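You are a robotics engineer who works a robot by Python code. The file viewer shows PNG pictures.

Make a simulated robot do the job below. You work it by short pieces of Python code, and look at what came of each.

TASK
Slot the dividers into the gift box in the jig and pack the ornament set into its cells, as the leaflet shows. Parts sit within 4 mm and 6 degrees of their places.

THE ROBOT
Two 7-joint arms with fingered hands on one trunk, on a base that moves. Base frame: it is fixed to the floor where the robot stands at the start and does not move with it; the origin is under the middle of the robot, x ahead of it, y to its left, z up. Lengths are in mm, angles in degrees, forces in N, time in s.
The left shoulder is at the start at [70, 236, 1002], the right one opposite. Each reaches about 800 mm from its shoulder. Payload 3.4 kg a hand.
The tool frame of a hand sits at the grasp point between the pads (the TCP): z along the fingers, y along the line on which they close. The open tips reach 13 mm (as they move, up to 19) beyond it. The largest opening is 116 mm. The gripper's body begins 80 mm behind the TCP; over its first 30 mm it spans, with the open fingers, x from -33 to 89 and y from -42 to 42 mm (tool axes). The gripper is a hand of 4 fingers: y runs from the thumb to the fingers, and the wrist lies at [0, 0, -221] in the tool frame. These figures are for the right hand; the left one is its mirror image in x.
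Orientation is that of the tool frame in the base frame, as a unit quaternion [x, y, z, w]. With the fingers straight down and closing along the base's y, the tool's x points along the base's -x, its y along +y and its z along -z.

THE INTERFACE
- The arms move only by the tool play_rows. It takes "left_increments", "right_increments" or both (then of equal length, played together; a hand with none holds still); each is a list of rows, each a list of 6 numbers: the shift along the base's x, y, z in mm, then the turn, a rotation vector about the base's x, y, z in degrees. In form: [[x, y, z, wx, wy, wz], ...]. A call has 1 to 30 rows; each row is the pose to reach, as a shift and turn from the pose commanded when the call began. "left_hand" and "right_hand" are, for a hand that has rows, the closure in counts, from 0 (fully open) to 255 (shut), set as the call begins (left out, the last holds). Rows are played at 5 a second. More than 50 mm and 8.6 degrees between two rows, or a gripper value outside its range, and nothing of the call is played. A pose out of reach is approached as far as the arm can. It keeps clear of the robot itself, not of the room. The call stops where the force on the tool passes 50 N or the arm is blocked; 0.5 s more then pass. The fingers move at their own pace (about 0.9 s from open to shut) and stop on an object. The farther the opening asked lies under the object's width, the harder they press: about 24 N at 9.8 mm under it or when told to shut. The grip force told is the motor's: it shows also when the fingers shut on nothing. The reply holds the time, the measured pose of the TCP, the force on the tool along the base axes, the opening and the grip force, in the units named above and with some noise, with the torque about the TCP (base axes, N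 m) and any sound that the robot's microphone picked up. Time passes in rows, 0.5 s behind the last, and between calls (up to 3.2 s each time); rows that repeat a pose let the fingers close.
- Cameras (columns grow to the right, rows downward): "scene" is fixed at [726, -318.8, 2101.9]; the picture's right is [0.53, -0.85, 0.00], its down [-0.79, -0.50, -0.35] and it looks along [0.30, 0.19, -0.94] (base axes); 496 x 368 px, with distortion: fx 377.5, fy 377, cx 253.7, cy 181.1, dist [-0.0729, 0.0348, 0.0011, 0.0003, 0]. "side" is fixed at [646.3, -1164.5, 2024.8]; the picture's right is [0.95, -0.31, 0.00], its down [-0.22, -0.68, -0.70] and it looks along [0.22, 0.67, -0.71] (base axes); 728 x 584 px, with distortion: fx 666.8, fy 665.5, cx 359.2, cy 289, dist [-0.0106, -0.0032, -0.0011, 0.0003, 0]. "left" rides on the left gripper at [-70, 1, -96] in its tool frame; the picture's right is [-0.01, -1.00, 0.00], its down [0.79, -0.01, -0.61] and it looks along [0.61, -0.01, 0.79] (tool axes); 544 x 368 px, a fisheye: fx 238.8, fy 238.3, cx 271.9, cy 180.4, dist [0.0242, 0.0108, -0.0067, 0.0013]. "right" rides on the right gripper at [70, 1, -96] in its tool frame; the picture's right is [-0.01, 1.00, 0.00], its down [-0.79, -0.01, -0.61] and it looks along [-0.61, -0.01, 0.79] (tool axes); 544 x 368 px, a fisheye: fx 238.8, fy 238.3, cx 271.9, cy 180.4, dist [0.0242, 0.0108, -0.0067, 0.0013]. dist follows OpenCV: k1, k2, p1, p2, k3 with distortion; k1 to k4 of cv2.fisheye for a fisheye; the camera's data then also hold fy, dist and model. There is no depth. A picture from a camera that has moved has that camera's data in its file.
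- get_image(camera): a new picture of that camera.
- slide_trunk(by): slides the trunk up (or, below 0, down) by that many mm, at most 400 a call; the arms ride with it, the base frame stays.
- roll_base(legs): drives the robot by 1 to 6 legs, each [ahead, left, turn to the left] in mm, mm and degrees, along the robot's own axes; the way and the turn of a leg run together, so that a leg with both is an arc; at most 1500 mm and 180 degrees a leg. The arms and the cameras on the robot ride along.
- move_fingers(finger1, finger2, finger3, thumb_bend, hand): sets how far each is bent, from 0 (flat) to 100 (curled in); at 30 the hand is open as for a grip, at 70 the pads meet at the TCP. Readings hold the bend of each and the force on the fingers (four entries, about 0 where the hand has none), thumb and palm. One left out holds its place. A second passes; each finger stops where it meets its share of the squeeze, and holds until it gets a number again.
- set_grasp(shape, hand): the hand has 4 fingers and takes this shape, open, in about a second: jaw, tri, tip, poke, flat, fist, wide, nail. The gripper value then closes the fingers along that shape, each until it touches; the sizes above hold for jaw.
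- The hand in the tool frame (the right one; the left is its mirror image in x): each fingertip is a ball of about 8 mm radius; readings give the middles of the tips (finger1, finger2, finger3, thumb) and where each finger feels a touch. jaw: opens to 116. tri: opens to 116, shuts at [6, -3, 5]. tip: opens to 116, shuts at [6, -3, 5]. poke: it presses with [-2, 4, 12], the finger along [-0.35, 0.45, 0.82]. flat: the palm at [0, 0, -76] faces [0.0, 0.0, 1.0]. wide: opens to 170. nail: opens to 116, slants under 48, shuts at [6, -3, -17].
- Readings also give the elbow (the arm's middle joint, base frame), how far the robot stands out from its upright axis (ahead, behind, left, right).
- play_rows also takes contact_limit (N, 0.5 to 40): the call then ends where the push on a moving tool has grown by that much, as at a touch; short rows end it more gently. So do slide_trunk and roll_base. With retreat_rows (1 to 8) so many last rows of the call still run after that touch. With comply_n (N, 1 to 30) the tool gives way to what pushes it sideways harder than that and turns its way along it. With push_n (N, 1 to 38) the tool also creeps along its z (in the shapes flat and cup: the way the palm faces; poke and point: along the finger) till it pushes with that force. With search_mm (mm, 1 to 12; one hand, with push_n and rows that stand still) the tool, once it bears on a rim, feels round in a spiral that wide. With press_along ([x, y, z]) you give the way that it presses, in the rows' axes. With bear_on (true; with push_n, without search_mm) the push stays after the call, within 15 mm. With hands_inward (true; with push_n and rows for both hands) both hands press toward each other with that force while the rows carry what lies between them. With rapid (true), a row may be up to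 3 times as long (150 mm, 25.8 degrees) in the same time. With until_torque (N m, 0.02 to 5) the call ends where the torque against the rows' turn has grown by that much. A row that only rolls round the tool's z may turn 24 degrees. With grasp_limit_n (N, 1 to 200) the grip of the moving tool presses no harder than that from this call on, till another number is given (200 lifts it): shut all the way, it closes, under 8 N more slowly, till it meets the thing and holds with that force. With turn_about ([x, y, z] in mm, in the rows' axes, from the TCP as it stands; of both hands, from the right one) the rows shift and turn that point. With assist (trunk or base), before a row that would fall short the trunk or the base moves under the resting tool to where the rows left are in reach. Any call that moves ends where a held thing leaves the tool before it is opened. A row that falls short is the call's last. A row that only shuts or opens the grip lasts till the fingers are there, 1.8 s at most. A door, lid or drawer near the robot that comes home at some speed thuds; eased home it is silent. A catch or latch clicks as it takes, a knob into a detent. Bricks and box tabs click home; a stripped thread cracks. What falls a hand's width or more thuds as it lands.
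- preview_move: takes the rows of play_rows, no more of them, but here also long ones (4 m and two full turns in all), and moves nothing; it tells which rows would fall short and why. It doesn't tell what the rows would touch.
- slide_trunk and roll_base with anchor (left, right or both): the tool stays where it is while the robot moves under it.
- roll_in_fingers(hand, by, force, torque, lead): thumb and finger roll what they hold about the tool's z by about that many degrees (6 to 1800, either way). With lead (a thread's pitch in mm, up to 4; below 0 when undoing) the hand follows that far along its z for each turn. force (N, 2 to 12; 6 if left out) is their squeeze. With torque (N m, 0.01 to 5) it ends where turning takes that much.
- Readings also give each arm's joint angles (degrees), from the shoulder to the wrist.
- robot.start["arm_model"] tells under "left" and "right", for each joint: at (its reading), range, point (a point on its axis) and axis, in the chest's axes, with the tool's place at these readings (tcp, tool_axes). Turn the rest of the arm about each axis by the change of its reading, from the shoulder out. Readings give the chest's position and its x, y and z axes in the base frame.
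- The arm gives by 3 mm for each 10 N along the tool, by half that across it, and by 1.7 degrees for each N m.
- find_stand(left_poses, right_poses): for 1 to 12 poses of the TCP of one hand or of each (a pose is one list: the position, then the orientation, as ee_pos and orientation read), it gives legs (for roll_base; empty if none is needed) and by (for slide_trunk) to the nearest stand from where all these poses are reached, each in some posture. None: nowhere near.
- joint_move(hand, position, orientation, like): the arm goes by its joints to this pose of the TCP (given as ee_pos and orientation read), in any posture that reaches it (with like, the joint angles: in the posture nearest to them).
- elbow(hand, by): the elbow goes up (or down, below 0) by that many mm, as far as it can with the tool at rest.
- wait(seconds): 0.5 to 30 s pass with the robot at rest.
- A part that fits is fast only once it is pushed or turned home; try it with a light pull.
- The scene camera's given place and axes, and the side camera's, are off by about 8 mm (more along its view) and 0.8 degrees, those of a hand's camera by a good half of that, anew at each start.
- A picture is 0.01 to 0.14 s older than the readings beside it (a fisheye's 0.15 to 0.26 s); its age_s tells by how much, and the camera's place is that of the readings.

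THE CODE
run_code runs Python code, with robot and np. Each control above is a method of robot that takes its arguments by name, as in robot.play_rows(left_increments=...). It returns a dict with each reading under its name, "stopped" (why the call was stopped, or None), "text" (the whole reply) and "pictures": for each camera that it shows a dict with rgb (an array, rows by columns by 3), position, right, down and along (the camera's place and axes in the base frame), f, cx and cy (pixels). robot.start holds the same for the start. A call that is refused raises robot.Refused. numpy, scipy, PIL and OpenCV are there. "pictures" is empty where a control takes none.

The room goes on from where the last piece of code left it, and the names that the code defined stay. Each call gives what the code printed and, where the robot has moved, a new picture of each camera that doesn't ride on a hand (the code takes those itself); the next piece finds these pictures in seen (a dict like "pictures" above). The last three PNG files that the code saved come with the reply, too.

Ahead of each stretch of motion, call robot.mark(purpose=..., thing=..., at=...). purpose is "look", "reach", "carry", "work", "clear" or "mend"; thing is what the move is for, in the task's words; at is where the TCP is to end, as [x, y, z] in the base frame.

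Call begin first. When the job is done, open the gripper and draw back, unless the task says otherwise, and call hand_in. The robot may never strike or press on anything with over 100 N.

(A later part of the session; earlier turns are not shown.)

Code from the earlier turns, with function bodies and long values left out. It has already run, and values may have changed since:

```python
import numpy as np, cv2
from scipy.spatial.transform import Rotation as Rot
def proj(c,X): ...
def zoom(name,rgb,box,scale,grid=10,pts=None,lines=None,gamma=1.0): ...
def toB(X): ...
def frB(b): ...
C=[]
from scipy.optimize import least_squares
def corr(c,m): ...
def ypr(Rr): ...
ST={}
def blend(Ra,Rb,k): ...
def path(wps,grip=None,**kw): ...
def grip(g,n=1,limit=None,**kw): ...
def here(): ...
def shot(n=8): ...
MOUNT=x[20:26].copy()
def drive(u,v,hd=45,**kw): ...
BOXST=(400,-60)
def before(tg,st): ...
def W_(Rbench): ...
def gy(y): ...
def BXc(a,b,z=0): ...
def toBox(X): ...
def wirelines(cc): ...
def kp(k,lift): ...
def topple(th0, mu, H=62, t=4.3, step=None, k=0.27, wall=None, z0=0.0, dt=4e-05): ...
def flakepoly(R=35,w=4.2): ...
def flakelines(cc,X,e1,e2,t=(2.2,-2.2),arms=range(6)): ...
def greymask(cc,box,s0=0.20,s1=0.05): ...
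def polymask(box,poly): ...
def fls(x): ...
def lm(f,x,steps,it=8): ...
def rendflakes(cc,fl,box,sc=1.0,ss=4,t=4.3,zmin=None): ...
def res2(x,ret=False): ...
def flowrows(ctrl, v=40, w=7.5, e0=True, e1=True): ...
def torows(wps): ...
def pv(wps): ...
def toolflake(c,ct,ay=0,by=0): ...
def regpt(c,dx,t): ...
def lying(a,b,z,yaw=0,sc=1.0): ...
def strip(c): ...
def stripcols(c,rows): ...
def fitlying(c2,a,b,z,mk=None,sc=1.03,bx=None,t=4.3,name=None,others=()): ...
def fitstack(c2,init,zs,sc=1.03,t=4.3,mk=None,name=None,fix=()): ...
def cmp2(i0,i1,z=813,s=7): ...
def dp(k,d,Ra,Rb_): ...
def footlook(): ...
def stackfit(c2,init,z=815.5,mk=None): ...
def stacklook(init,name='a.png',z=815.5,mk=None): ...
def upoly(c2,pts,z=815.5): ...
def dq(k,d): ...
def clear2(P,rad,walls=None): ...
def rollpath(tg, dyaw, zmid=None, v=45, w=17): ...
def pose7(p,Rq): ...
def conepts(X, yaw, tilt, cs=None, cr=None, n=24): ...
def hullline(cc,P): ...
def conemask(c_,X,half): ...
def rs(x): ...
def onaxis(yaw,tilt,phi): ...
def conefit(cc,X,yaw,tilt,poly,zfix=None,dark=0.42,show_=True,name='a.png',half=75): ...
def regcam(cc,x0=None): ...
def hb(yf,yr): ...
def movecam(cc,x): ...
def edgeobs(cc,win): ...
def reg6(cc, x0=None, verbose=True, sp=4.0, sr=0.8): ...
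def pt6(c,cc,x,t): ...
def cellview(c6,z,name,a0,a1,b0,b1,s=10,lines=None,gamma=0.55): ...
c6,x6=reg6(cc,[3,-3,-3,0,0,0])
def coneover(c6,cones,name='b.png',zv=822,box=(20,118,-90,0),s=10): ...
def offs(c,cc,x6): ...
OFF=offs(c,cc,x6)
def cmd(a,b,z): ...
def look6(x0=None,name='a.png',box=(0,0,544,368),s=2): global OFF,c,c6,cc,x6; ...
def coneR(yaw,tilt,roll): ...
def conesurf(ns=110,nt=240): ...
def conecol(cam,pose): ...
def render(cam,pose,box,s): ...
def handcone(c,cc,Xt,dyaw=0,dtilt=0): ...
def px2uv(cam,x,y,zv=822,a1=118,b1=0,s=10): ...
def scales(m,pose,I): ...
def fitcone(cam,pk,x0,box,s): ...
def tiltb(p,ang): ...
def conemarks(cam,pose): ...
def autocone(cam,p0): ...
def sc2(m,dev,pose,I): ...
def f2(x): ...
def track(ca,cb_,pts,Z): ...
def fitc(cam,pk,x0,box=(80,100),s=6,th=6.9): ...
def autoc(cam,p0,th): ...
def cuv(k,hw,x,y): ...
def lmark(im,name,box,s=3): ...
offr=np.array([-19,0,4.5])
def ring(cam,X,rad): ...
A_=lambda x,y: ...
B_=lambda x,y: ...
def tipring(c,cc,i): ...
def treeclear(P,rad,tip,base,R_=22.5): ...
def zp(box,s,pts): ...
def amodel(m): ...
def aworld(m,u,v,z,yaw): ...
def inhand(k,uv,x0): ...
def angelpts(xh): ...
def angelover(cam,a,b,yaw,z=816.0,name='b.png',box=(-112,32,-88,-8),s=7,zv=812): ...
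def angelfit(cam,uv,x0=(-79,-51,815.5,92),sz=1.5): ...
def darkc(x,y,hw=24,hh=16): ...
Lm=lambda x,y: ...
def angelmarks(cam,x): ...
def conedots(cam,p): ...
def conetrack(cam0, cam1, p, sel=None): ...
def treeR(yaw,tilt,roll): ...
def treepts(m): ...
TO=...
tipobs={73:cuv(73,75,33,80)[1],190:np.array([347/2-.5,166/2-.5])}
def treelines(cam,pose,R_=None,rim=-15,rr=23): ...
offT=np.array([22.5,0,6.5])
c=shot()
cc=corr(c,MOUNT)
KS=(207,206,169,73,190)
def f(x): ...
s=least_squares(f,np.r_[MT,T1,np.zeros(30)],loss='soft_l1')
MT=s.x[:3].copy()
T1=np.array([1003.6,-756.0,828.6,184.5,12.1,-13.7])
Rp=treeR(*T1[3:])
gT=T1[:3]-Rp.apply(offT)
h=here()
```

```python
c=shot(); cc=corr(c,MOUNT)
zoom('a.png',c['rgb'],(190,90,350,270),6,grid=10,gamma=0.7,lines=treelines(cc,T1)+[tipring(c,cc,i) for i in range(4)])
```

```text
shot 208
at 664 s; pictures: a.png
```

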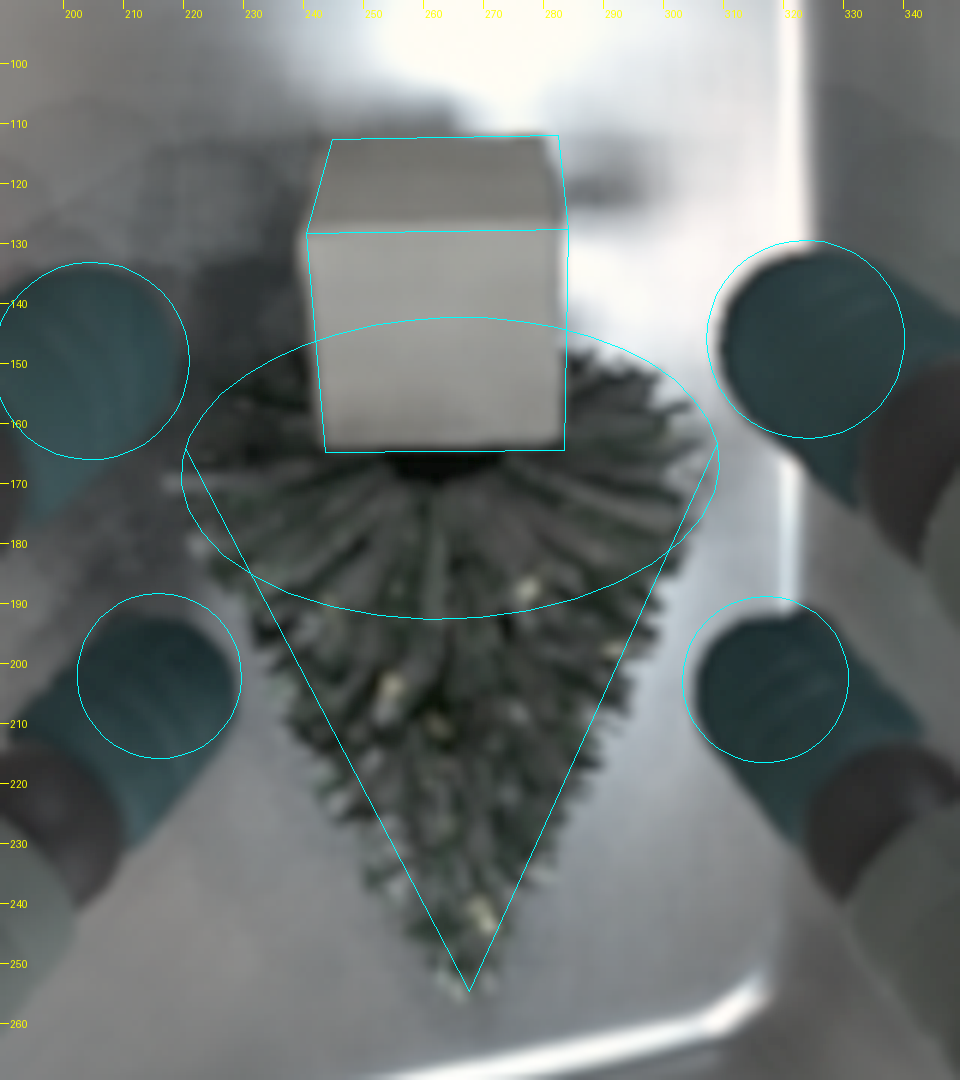

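```python
h=here(); R0=ST['cR']
r=path([(h+[0.7,0,-0.8],R0),(h+[1.0,0,-1.2],R0)],quiet=True); print(r['right_finger forces'])
r=grip(255,n=1,limit=6); print(r['right_touch'])
```

```text
[0.1, 0.1, 0.0, 0.1, 0.0, 0.0]
t 666.3 stop None | est [1004.2 -733.3  829.2] [94.45, -12.85, -12.93] meas [1004.2 -733.3  829.2] F [ 0.1 -0.   0.2] M [-0.02, 0.01, 0.0] gap 20.6 grip 4.0 ff [4.0, 3.8, 3.9, 0.0, 3.6, 0.0]
   tips [[18.3, 16.7, 4.1], [-19.9, 22.2, 4.4], [-19.7, -18.9, 5.0], [18.6, -14.5, 4.1]] q [25.6, 89.3, -42.6, 104.3, 89.8, -91.2, -123.5] chest 1140.0 base [ 453.4 -633. ] 44.8
[[18.0, 10.8, 4.4], [-16.5, 15.6, 3.9], [-16.5, -12.4, 7.0], [17.8, -8.2, 3.7]]
at 666 s; pictures: scene, side
```

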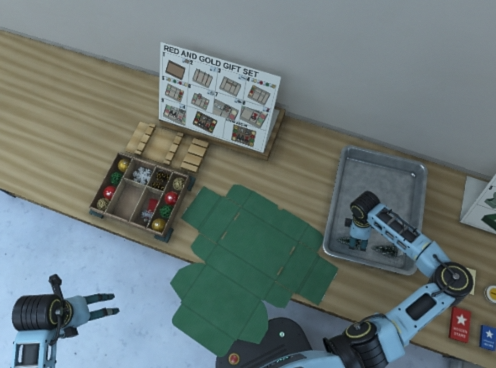

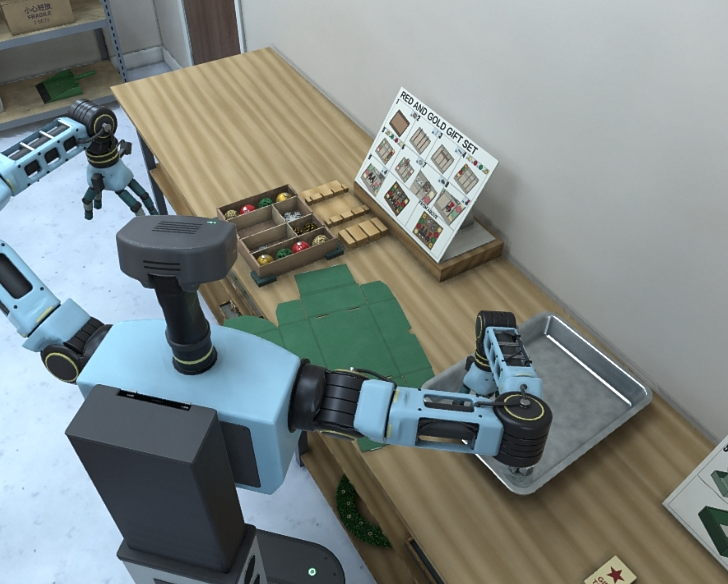

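```python
c=shot(); cc=corr(c,MOUNT)
zoom('a.png',c['rgb'],(190,90,350,270),6,grid=10,gamma=0.7,lines=treelines(cc,T1))
```

```text
shot 209
at 666 s; pictures: a.png
```

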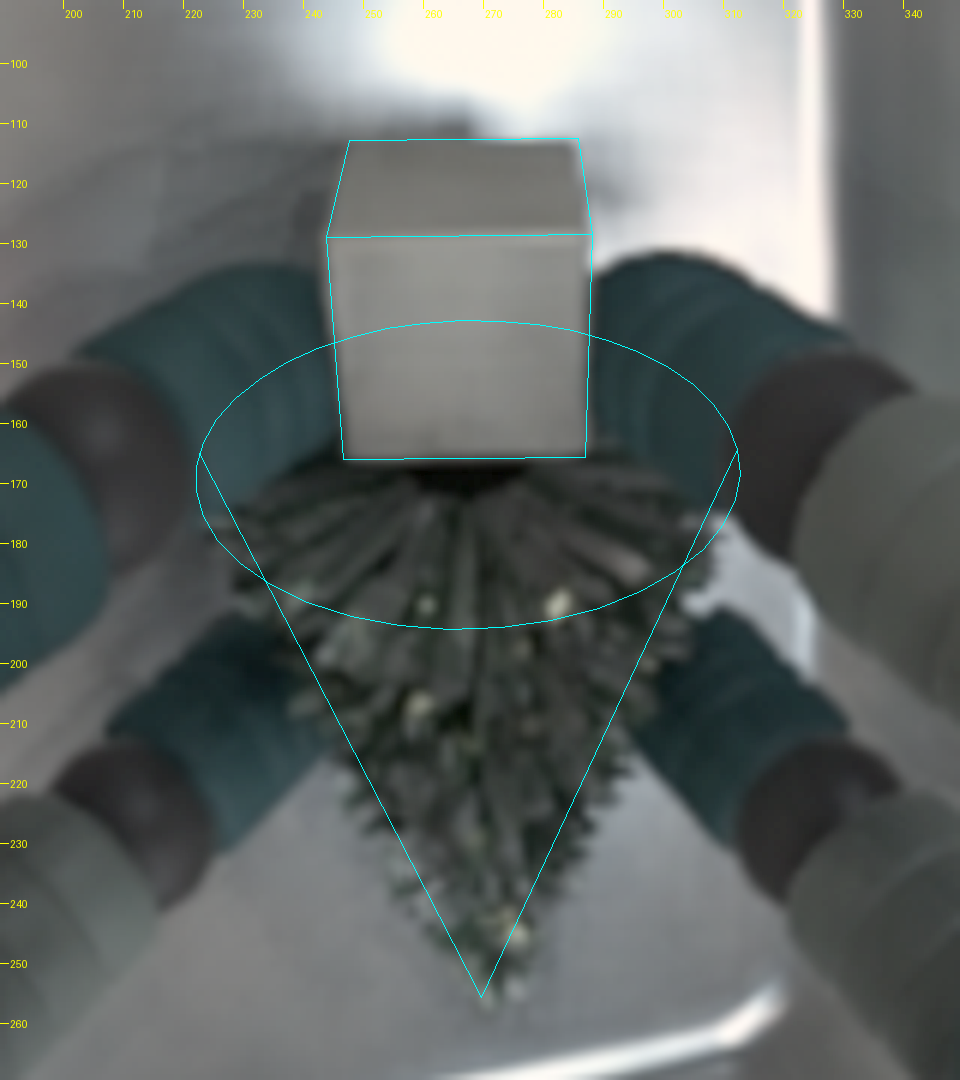

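```python
RT=treeR(*T1[3:]); Rp=RT*Rot.from_euler('y',10,degrees=True); print(RT.apply([1,0,0]).round(2),Rp.apply([1,0,0]).round(2),ypr(W_(Rp)))
PIN=T1[:3]+RT.apply([-1.5,0,0]); gT=PIN-Rp.apply(offr); print(gT)
for tl,ph in ((34,-13.7),(36,-13.7),(34,0)):
  for bT in ((56.4,) if ph else (10.8,)):
    best=None
    for z in np.arange(875,825,-0.5):
        inc=np.degrees(np.arcsin((z-806)/93.5)); Rt_=onaxis(90,inc,ph); Rq=Rt_*Rot.from_euler('y',tl-26,degrees=True)
        ah=12.5-93.5*np.cos(np.radians(inc)); cl=[clear2(Rq.apply(H[:,:3]-offr)+[ah,bT,z],H[:,3]-0.7) for H in (hb(7,15.6),hb(20,20))]
        if np.min(cl)<0.8: break
        best=(z,round(ah,1),round(inc,1),np.min(cl,0).tolist())
    print(tl,ph,best)
```

```text
[ 0.1 -1.   0.2] [ 0.1 -0.9  0.4] [96.67, -11.74, -23.32]
[1006.6 -770.3  839.4]
34 -13.7 (np.float64(857.0), np.float64(-65.9), np.float64(33.1), [123.6, 16.9, 45.4, 129.7, 1.0, 10.7, 69.2, 60.2])
36 -13.7 (np.float64(857.0), np.float64(-65.9), np.float64(33.1), [120.8, 18.2, 44.9, 129.6, 1.0, 10.0, 69.1, 57.8])
34 0 (np.float64(861.0), np.float64(-63.1), np.float64(36.0), [119.3, 28.5, 73.6, 94.1, 25.7, 1.0, 39.7, 59.5])
at 666 s; pictures: none, as the robot has not moved
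```

```python
for extra in (-12,-6,0):
  for ph,bT in ((-13.7,56.0),(0,11.2),(-13.7,11.2)):
    best=None
    for z in np.arange(875,825,-0.5):
        inc=np.degrees(np.arcsin((z-806)/93.5)); Rq=onaxis(90,inc,ph)*Rot.from_euler('y',extra,degrees=True)
        ah=12.5-93.5*np.cos(np.radians(inc)); cl=[clear2(Rq.apply(H[:,:3]-offr)+[ah,bT,z],H[:,3]-1) for H in (hb(7,15.6),hb(19,19))]
        if np.min(cl)<0.6: break
        best=(z,'cube falls',z-825.3,round(inc,1),np.round(np.min(cl,0)[[1,4,5]],1).tolist())
    print('cube pinch',extra,ph,bT,best)
for ph,bT in ((-13.7,56.0),(0,11.2),(-13.7,11.2)):
  for tl in (12.1,6,0):
    best=None; Rq=onaxis(90,tl,ph)
    for z in np.arange(890,825,-0.5):
        cl=[clear2(Rq.apply(H[:,:3]-[22.5,1,4.5])+[-79.5,bT,z],H[:,3]-1) for H in (hb(15.6,20.5),hb(24.5,24.5))]
        if np.min(cl)<0.6: break
        best=(z,'cube falls',round(z-825.6,1),'middle falls',round(z-22*np.sin(np.radians(tl))-821,1))
    print('four tips',ph,bT,tl,best)
```

```text
cube pinch -12 -13.7 56.0 (np.float64(855.5), 'cube falls', np.float64(30.200000000000045), np.float64(32.0), [2.3, 0.8, 15.2])
cube pinch -12 0 11.2 (np.float64(859.0), 'cube falls', np.float64(33.700000000000045), np.float64(34.5), [12.3, 30.4, 0.6])
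cube pinch -12 -13.7 11.2 (np.float64(862.5), 'cube falls', np.float64(37.200000000000045), np.float64(37.2), [14.1, 43.4, 0.9])
cube pinch -6 -13.7 56.0 (np.float64(855.5), 'cube falls', np.float64(30.200000000000045), np.float64(32.0), [6.1, 0.8, 13.9])
cube pinch -6 0 11.2 (np.float64(859.0), 'cube falls', np.float64(33.700000000000045), np.float64(34.5), [16.3, 29.0, 0.6])
cube pinch -6 -13.7 11.2 (np.float64(862.5), 'cube falls', np.float64(37.200000000000045), np.float64(37.2), [18.0, 42.6, 0.9])
cube pinch 0 -13.7 56.0 (np.float64(855.5), 'cube falls', np.float64(30.200000000000045), np.float64(32.0), [10.0, 0.8, 12.3])
cube pinch 0 0 11.2 (np.float64(859.0), 'cube falls', np.float64(33.700000000000045), np.float64(34.5), [20.3, 27.3, 0.6])
cube pinch 0 -13.7 11.2 (np.float64(862.5), 'cube falls', np.float64(37.200000000000045), np.float64(37.2), [21.8, 41.7, 0.8])
four tips -13.7 56.0 12.1 (np.float64(864.5), 'cube falls', np.float64(38.9), 'middle falls', np.float64(38.9))
four tips -13.7 56.0 6 (np.float64(860.5), 'cube falls', np.float64(34.9), 'middle falls', np.float64(37.2))
four tips -13.7 56.0 0 (np.float64(856.0), 'cube falls', np.float64(30.4), 'middle falls', np.float64(35.0))
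four tips 0 11.2 12.1 (np.float64(870.0), 'cube falls', np.float64(44.4), 'middle falls', np.float64(44.4))
four tips 0 11.2 6 (np.float64(866.0), 'cube falls', np.float64(40.4), 'middle falls', np.float64(42.7))
four tips 0 11.2 0 (np.float64(861.5), 'cube falls', np.float64(35.9), 'middle falls', np.float64(40.5))
four tips -13.7 11.2 12.1 (np.float64(876.0), 'cube falls', np.float64(50.4), 'middle falls', np.float64(50.4))
four tips -13.7 11.2 6 (np.float64(872.0), 'cube falls', np.float64(46.4), 'middle falls', np.float64(48.7))
four tips -13.7 11.2 0 (np.float64(867.5), 'cube falls', np.float64(41.9), 'middle falls', np.float64(46.5))
at 666 s; pictures: none, as the robot has not moved
```

```python
Rq=onaxis(90,12.1,-13.7)
robot.mark(purpose='carry',thing='tree',at=frB(BXc(-57,55,865)).tolist())
h=here(); R0=ST['cR']; pre=before(BXc(-55,52,910),BOXST); print(pre); up=-Rp.apply([0,0,1])*0.4+[0,0,0.6]
w=[(h+up*d,R0) for d in (3,11,26,46)]; h2=w[-1][0]
n=14; ks=np.cumsum([0.35,0.75]+[1]*10+[0.7,0.3]); ks/=ks[-1]; zs=[h2[2]+18,h2[2]+30,pre[2]]+[pre[2]]*11
w+=[(np.r_[h2[:2]+(pre[:2]-h2[:2])*k,z],W_(onaxis(184.5-94.5*k,12.1,-13.7))) for k,z in zip(ks,zs)]
pv(w); r=path(w)
if not r['stopped'] and np.linalg.norm(toB(ST['m'])-pre)<6 and min(r['right_finger forces'][:3])>2:
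    r=drive(*BOXST)
```

```text
[ 915.  -480.5  910. ]
18 every row is in reach
t 670.5 stop None | est [ 914.5 -479.5  910.9] [-2.96, -12.06, 13.8] meas [ 914.2 -479.   911.2] F [-0.4 -0.7 -0.2] M [0.03, 0.02, 0.0] gap 18.0 grip 4.1 ff [3.2, 2.8, 2.4, 0.0, 3.4, 0.0]
   tips [[18.3, 16.7, 4.1], [-19.0, 22.1, 5.2], [-19.7, -18.9, 5.0], [18.0, -13.7, 4.8]] q [42.3, 58.2, -36.9, 114.1, 85.2, -94.7, 0.6] chest 1139.7 base [ 453.4 -633. ] 44.8
t 674.3 stop None | est [849.9 118.  910.9] [-1.79, -12.54, 13.43] meas [849.9 118.  910.9] F [-0.4 -0.2 -1.1] M [-0.01, -0.02, 0.03] gap 18.1 grip 4.0 ff [3.4, 2.8, 2.5, 0.0, 3.6, 0.0]
   tips [[18.3, 16.7, 4.1], [-19.0, 22.1, 5.2], [-18.8, -19.0, 5.2], [18.0, -13.7, 4.8]] q [42.3, 58.2, -36.9, 114.1, 85.1, -94.6, 0.5] chest 1141.2 base [396.4 -43.9] 45.7
at 674 s; pictures: scene, side
```

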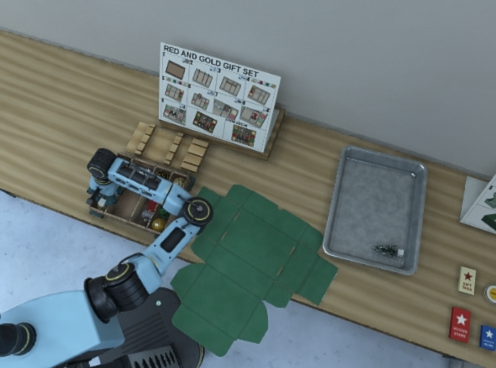

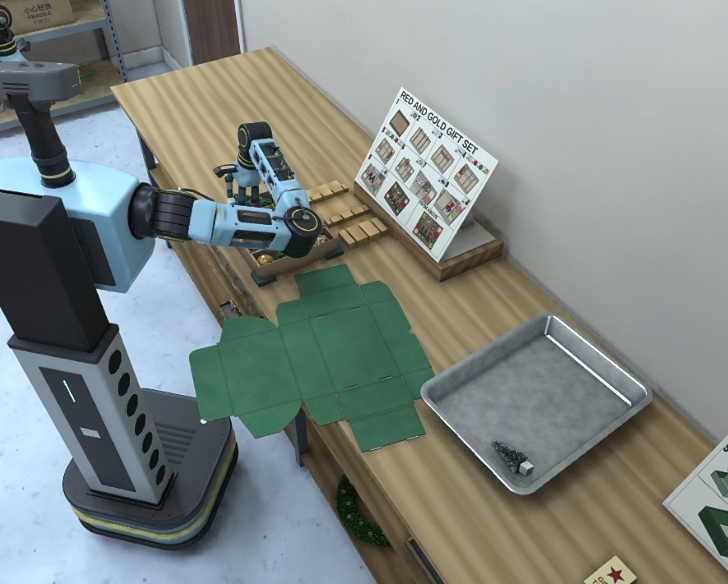

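```python
look6([2,-1,-1,0,0,0])
def handtree(c,cc,xh):
    R_=Rot.from_matrix(toB(c['R'].as_matrix().T).T)*Rot.from_euler('ZYX',xh[3:],degrees=True); return treelines(cc,toB(c['p']+c['R'].apply(xh[:3])),R_)
xh=np.array([22.5,1,4.5,-1,0,0.])
zoom('b.png',c['rgb'],(190,90,350,270),6,grid=10,gamma=0.6,lines=handtree(c,cc,xh))
```

```text
shot 210
   reg6 [1.72, -0.4, -1.11, -0.54, 0.21, 0.03] {'a-108': (69, -0.2), 'a28': (8, 0.3), 'a108': (5, -0.1), 'b-142': (1, -0.0), 'b-81': (15, -0.1), 'b-14': (8, 0.4), 'b81': (26, -0.0), 'b142': (9, -0.1)} rms 0.15
tcp [-65.4  76.1 909.5] OFF [ 1.3 -1.4 -1.5]
tips [[-83.6, 93.0, 913.2], [-47.3, 99.2, 905.1], [-48.8, 59.0, 896.2], [-84.4, 63.4, 905.9]]
at 674 s; pictures: a.png, b.png
```

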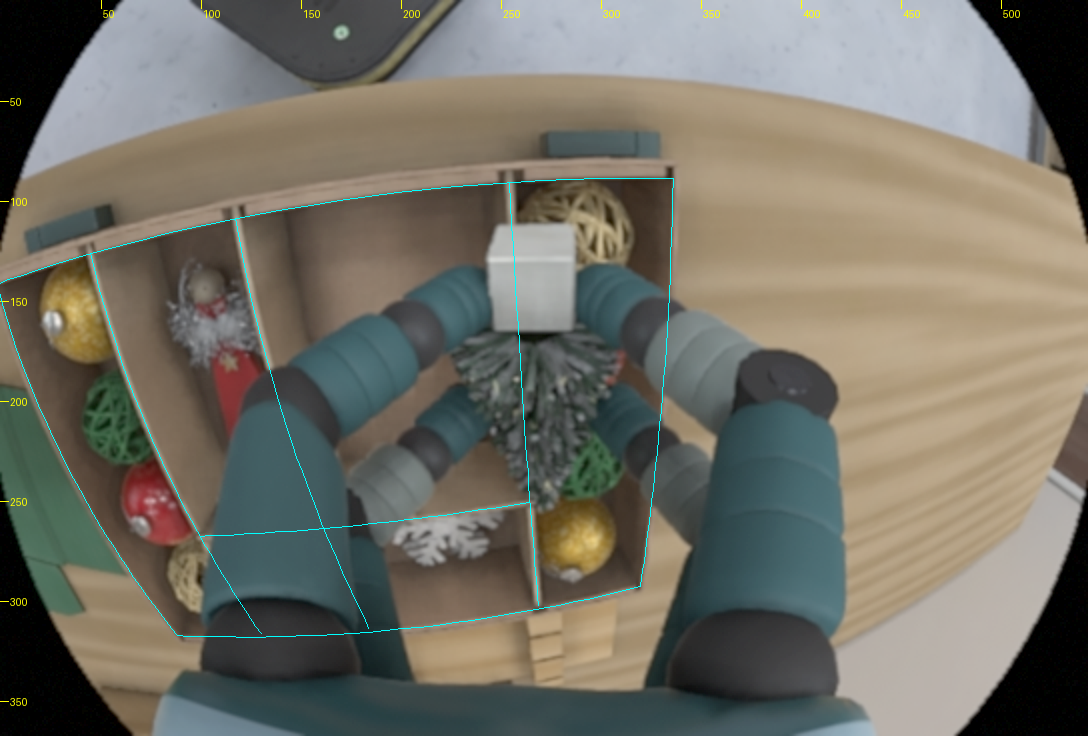

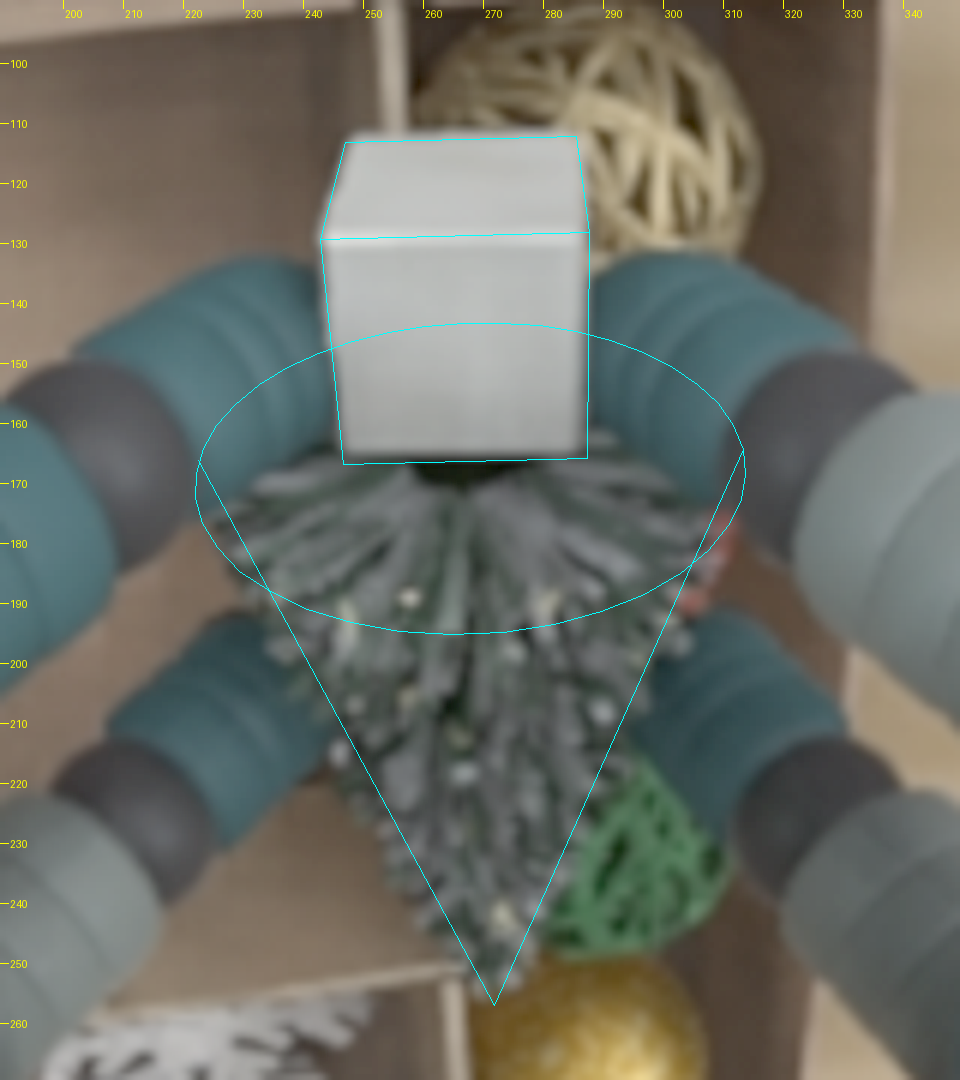

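```python
xh=np.array([23.0,1.0,4.7,-0.8,0,0]); Rin=Rot.from_euler('ZYX',xh[3:],degrees=True)
Rq=onaxis(90,11.3,-13.7)*Rin.inv(); ZR=864.2
tg=cmd(*(np.array([-81.2,55.8,ZR+7])-Rq.apply(xh[:3]))); print(tg,here())
h=here(); R0=ST['cR']
w=[(h+(tg-h)*[min(1,1.2*k),min(1,1.2*k),k],blend(R0,W_(Rq),min(1,k*1.2))) for k in (0.1,0.32,0.58,0.8,0.93,0.99,1.0)]
r=path(w)
```

```text
[857.5  95.3 872.3] [849.9 118.  910.9]
t 675.8 stop None | est [857.6  94.5 872.1] [-3.62, -10.91, 14.15] meas [857.6  94.3 872.1] F [-1.   0.1  0.7] M [-0.03, 0.02, 0.0] gap 18.0 grip 4.4 ff [3.4, 2.7, 2.4, 0.0, 3.5, 0.0]
   tips [[18.3, 16.7, 4.1], [-19.0, 22.1, 5.2], [-18.8, -19.0, 5.2], [18.0, -13.7, 4.8]] q [33.7, 64.6, -36.2, 116.8, 83.2, -86.1, -1.5] chest 1139.9 base [396.5 -43.8] 45.7
at 676 s; pictures: scene, side
```

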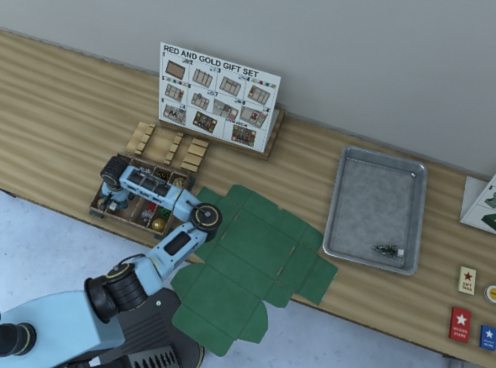

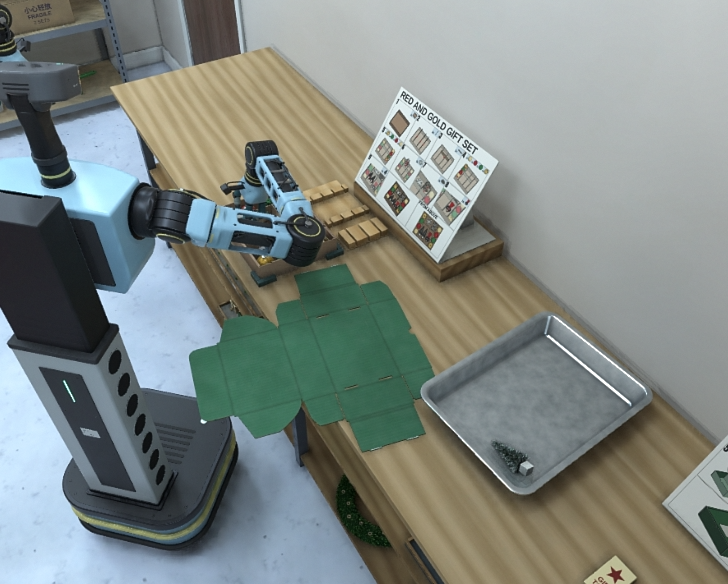

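```python
look6()
zoom('b.png',c['rgb'],(190,90,350,270),6,grid=10,gamma=0.6,lines=handtree(c,cc,xh))
print('cube',pt6(c,cc,x6,xh[:3]),'tip',pt6(c,cc,x6,xh[:3]+Rin.apply([-95,0,0])))
```

```text
shot 211
   reg6 [0.8, -1.0, -0.39, -0.21, 0.38, 0.09] {'a-108': (61, -0.4), 'a28': (25, 0.4), 'b-81': (15, 0.1), 'b-14': (7, 0.2), 'b81': (33, -0.3), 'b142': (7, -0.0)} rms 0.13
tcp [-59.   52.7 871.3] OFF [ 0.1 -1.6 -0.9]
tips [[-76.7, 70.2, 875.0], [-40.0, 75.1, 867.5], [-42.8, 35.2, 858.2], [-78.4, 40.8, 867.3]]
cube [-82.4  55.1 871.8] tip [ 10.7  55.  852.6]
at 676 s; pictures: a.png, b.png
```

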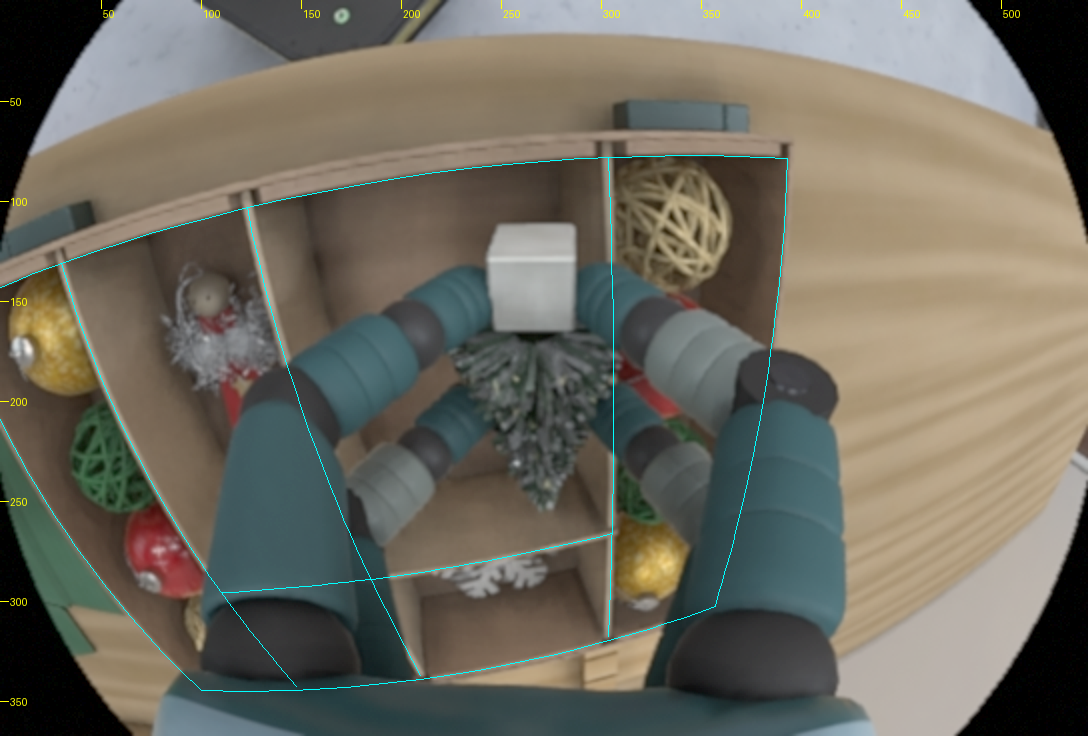

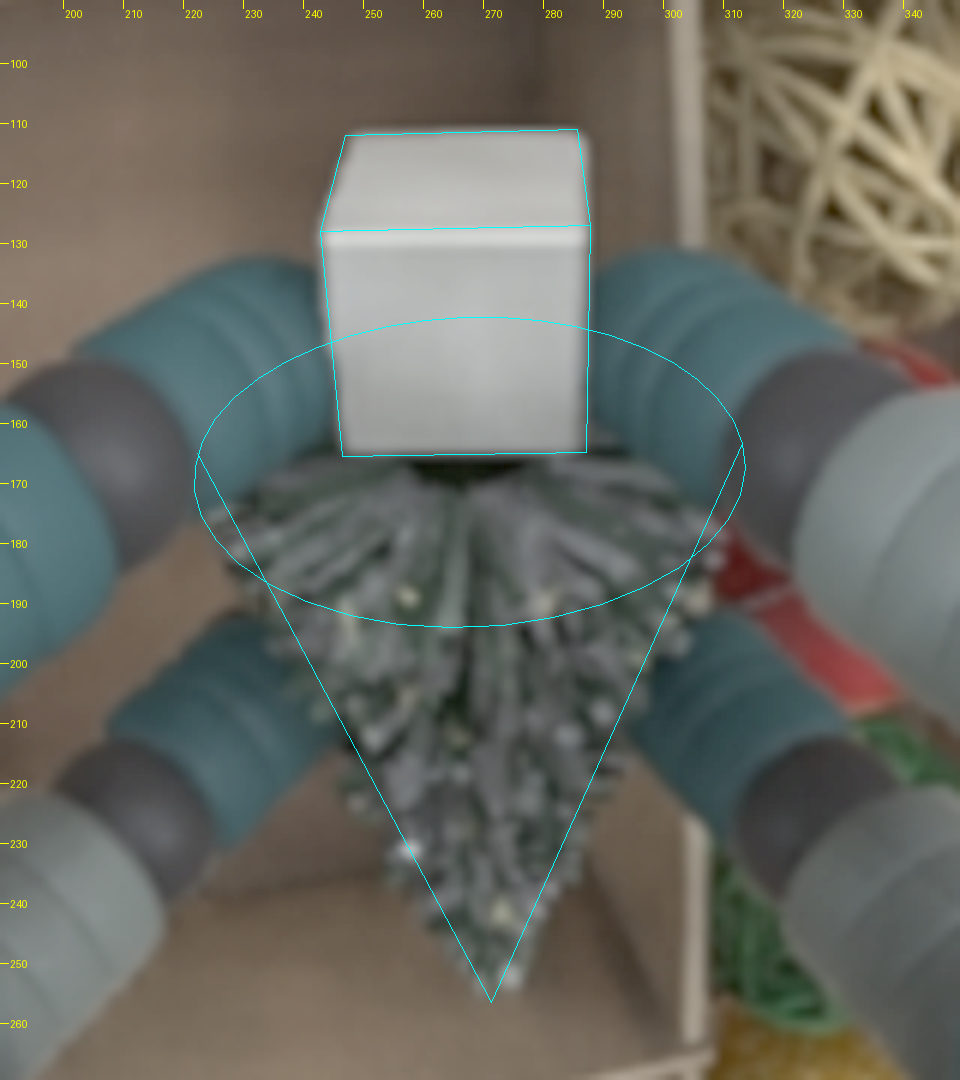

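```python
import inspect
print(here())
print(OFF, x6)
```

```text
[857.5  94.8 872.2]
[ 0.1 -1.6 -0.9] [ 0.8 -1.  -0.4 -0.2  0.4  0.1]
at 676 s; pictures: none, as the robot has not moved
```

```python
p0=here(); d=np.array([1.2,0.8,-7.3])
robot.mark(purpose='carry',thing='tree',at=[float(v) for v in frB(p0+d)])
r=path([(p0+d*f,ST['cR']) for f in (0.45,0.85,1,1)],contact_limit=3)
look6()
print(toBox(toB(c['p']+c['R'].apply(xh[:3])))+OFF if False else pt6(c,cc,x6,xh[:3]))
```

```text
t 676.7 stop None | est [857.9  95.7 864.5] [-3.63, -10.92, 14.15] meas [857.6  95.8 864.3] F [ 0.1 -0.3  1. ] M [0.0, 0.0, -0.01] gap 18.0 grip 3.9 ff [3.4, 3.7, 2.5, 0.0, 3.5, 0.1]
   tips [[18.3, 16.7, 4.1], [-19.0, 22.1, 5.2], [-18.8, -19.0, 5.2], [18.0, -13.7, 4.8]] q [33.4, 64.0, -36.7, 115.9, 82.4, -85.5, -2.1] chest 1139.9 base [396.5 -43.8] 45.7
shot 212
   reg6 [1.5, -0.27, -0.24, -0.29, 0.28, 0.16] {'a-108': (60, -0.5), 'a28': (25, 0.5), 'b-142': (1, 0.0), 'b-81': (15, 0.1), 'b-14': (7, 0.2), 'b81': (32, -0.4), 'b142': (7, -0.0)} rms 0.15
tcp [-57.7  54.6 863.9] OFF [ 0.5 -0.6 -0.8]
tips [[-75.4, 72.0, 867.5], [-38.8, 77.0, 860.1], [-41.5, 37.1, 850.8], [-77.1, 42.6, 859.9]]
[-81.1  57.  864.3]
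at 677 s; pictures: scene, side, a.png
```

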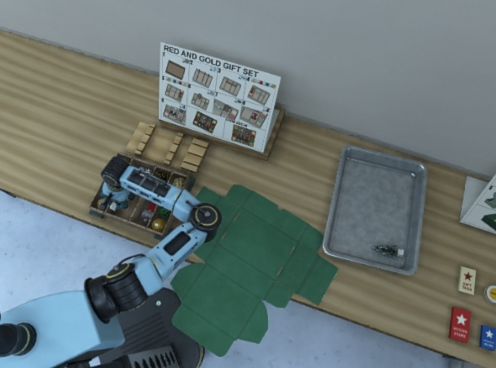

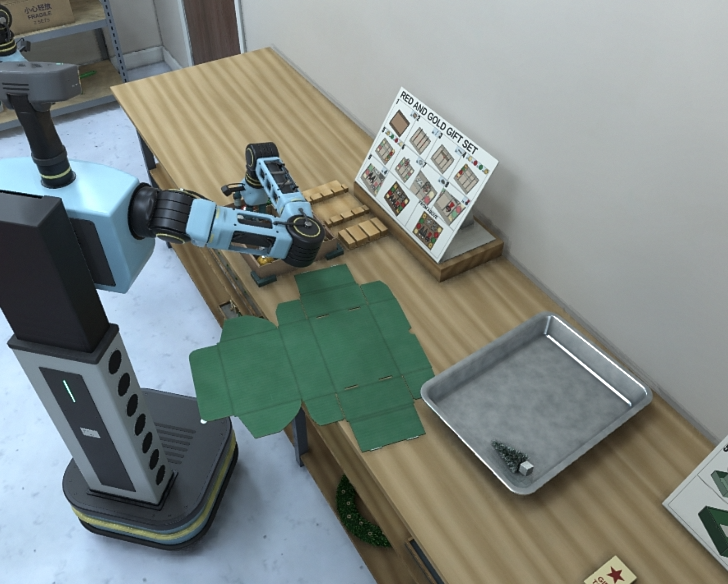

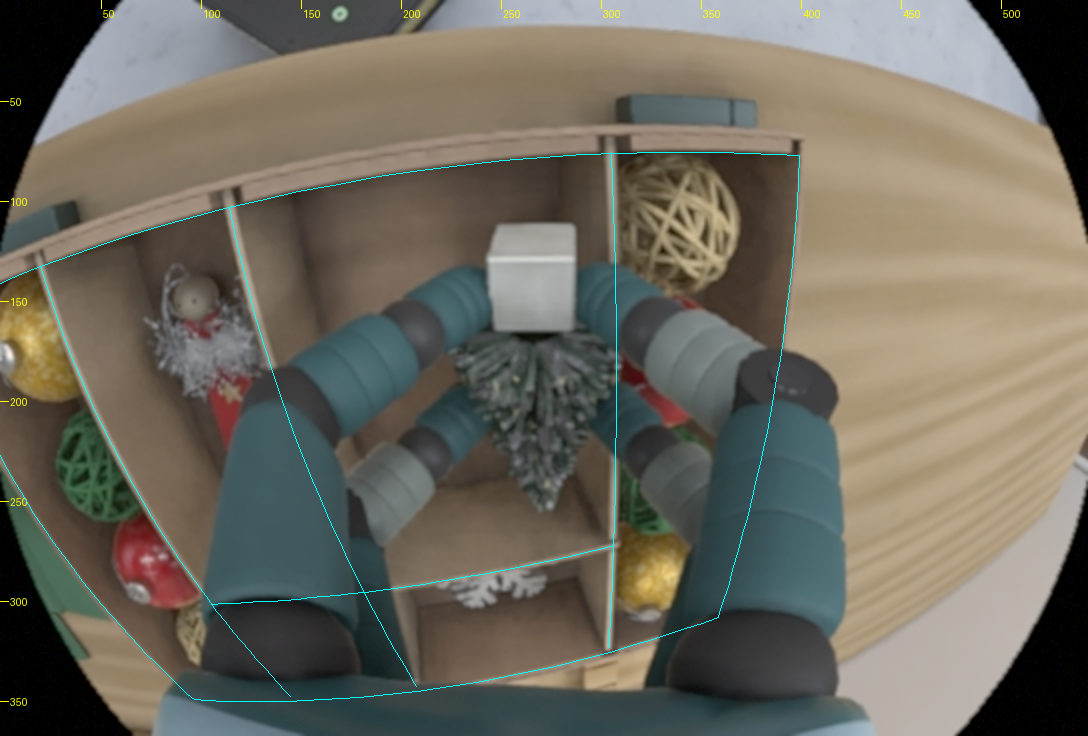

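```python
look6()
print(pt6(c,cc,x6,xh[:3]), pt6(c,cc,x6,np.array(xh[:3])+Rot.from_euler('ZYX',xh[3:],degrees=True).apply([-95,0,0])))
zoom('b.png',c['rgb'],(190,90,350,280),5,grid=50,gamma=0.7,lines=handtree(c,cc,xh)+wirelines(c6))
```

```text
shot 213
   reg6 [1.52, -0.28, -0.24, -0.29, 0.27, 0.17] {'a-108': (60, -0.5), 'a28': (25, 0.5), 'b-142': (1, 0.0), 'b-81': (15, 0.1), 'b-14': (7, 0.2), 'b81': (32, -0.3), 'b142': (6, -0.0)} rms 0.15
tcp [-57.7  54.6 863.9] OFF [ 0.5 -0.6 -0.8]
tips [[-75.4, 72.0, 867.5], [-38.8, 77.0, 860.1], [-41.5, 37.1, 850.8], [-77.1, 42.6, 859.9]]
[-81.1  56.9 864.3] [ 12.   57.  845.3]
at 677 s; pictures: a.png, b.png
```

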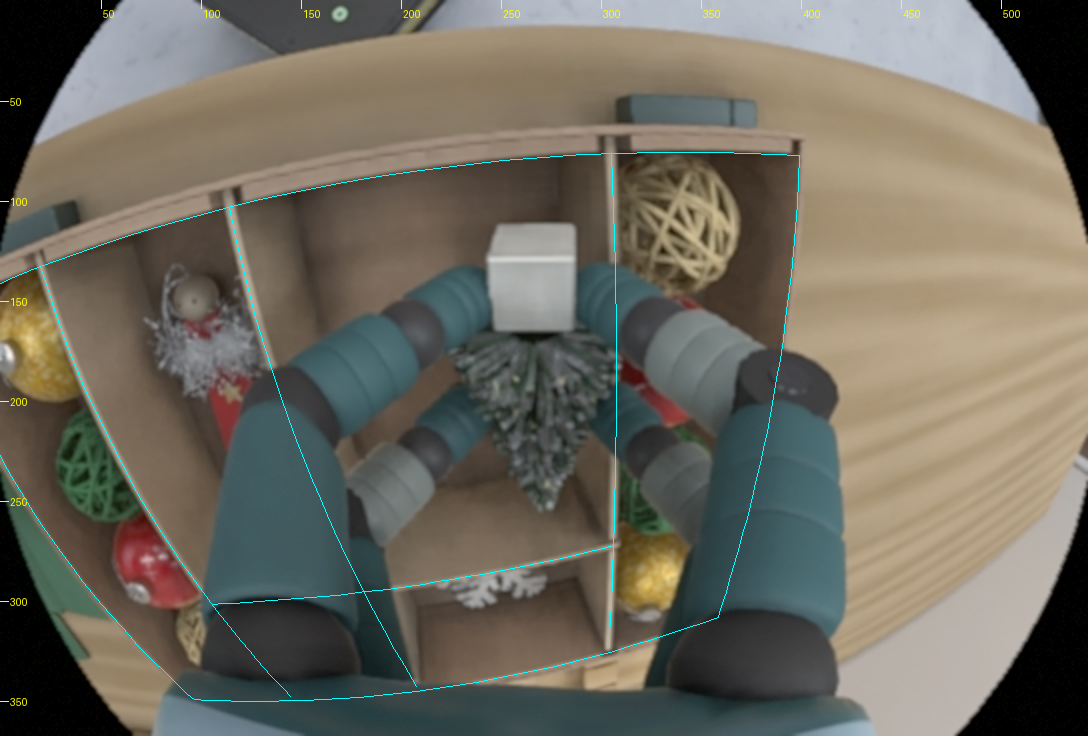

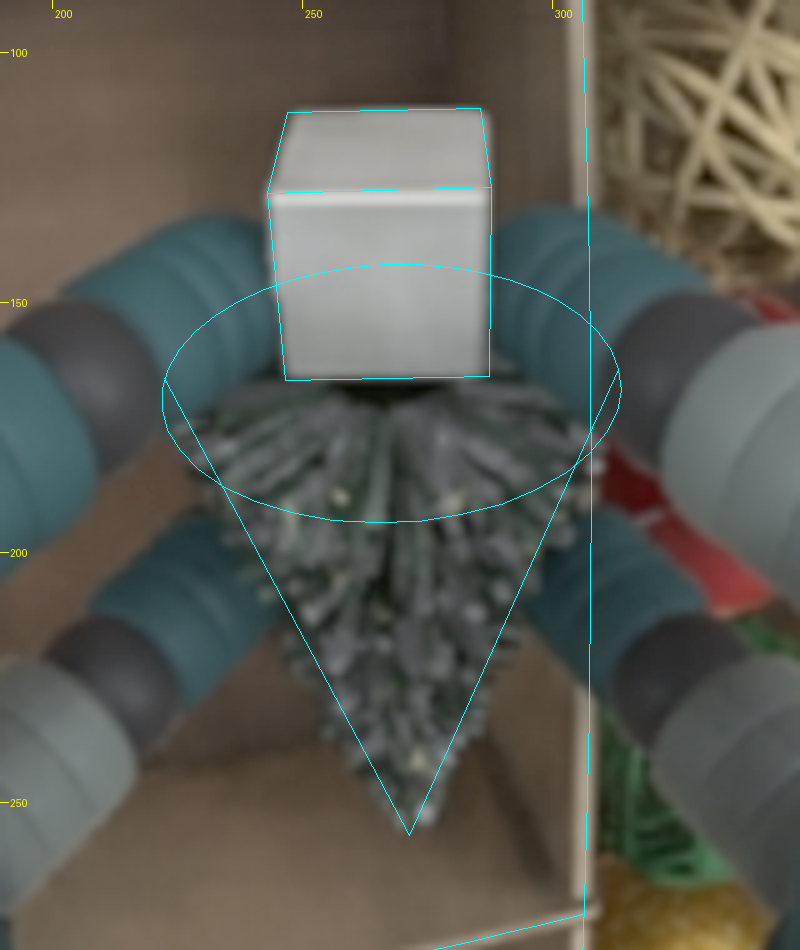

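```python
p0=here(); d=np.array([0,-1.2,0])
robot.mark(purpose='carry',thing='tree',at=[float(v) for v in frB(p0+d)])
r=path([(p0+d,ST['cR'])],quiet=True)
robot.mark(purpose='clear',thing='tree',at=[float(v) for v in frB(p0+d+[0,0,25])])
r=grip(gy(26),3)
look6()
pA=np.r_[BXc(-81.2,56.7,825.6),90,12.1,-13.7]
zoom('b.png',c['rgb'],(190,90,350,280),5,grid=50,gamma=0.7,lines=treelines(c6,pA)+wirelines(c6))
```

```text
t 678.6 stop None | est [858.2  94.7 864.8] [-3.64, -10.86, 14.16] meas [858.2  94.8 864.8] F [-0.5  0.2 -0.2] M [0.02, 0.01, 0.01] gap 36.1 grip 0.0 ff [0.0, 0.0, 0.0, 0.0, 0.0, 0.1]
   tips [[19.0, 25.9, 4.2], [-19.2, 27.2, 5.4], [-19.1, -26.0, 4.9], [17.8, -25.8, 4.4]] q [33.1, 64.4, -36.6, 116.1, 82.5, -85.3, -2.2] chest 1139.9 base [396.5 -43.8] 45.7
shot 214
   reg6 [1.94, -0.59, -1.43, -0.28, 0.4, 0.18] {'a-108': (60, -0.4), 'a28': (26, 0.4), 'b-142': (1, 0.0), 'b-81': (14, 0.1), 'b-14': (4, 0.2), 'b81': (33, -0.4), 'b142': (6, -0.0)} rms 0.14
tcp [-57.3  53.3 862.9] OFF [ 1.1 -0.8 -1.9]
tips [[-75.1, 79.7, 868.7], [-37.9, 80.7, 860.0], [-41.1, 28.9, 848.4], [-77.1, 29.5, 856.5]]
at 679 s; pictures: scene, side, a.png, b.png
```

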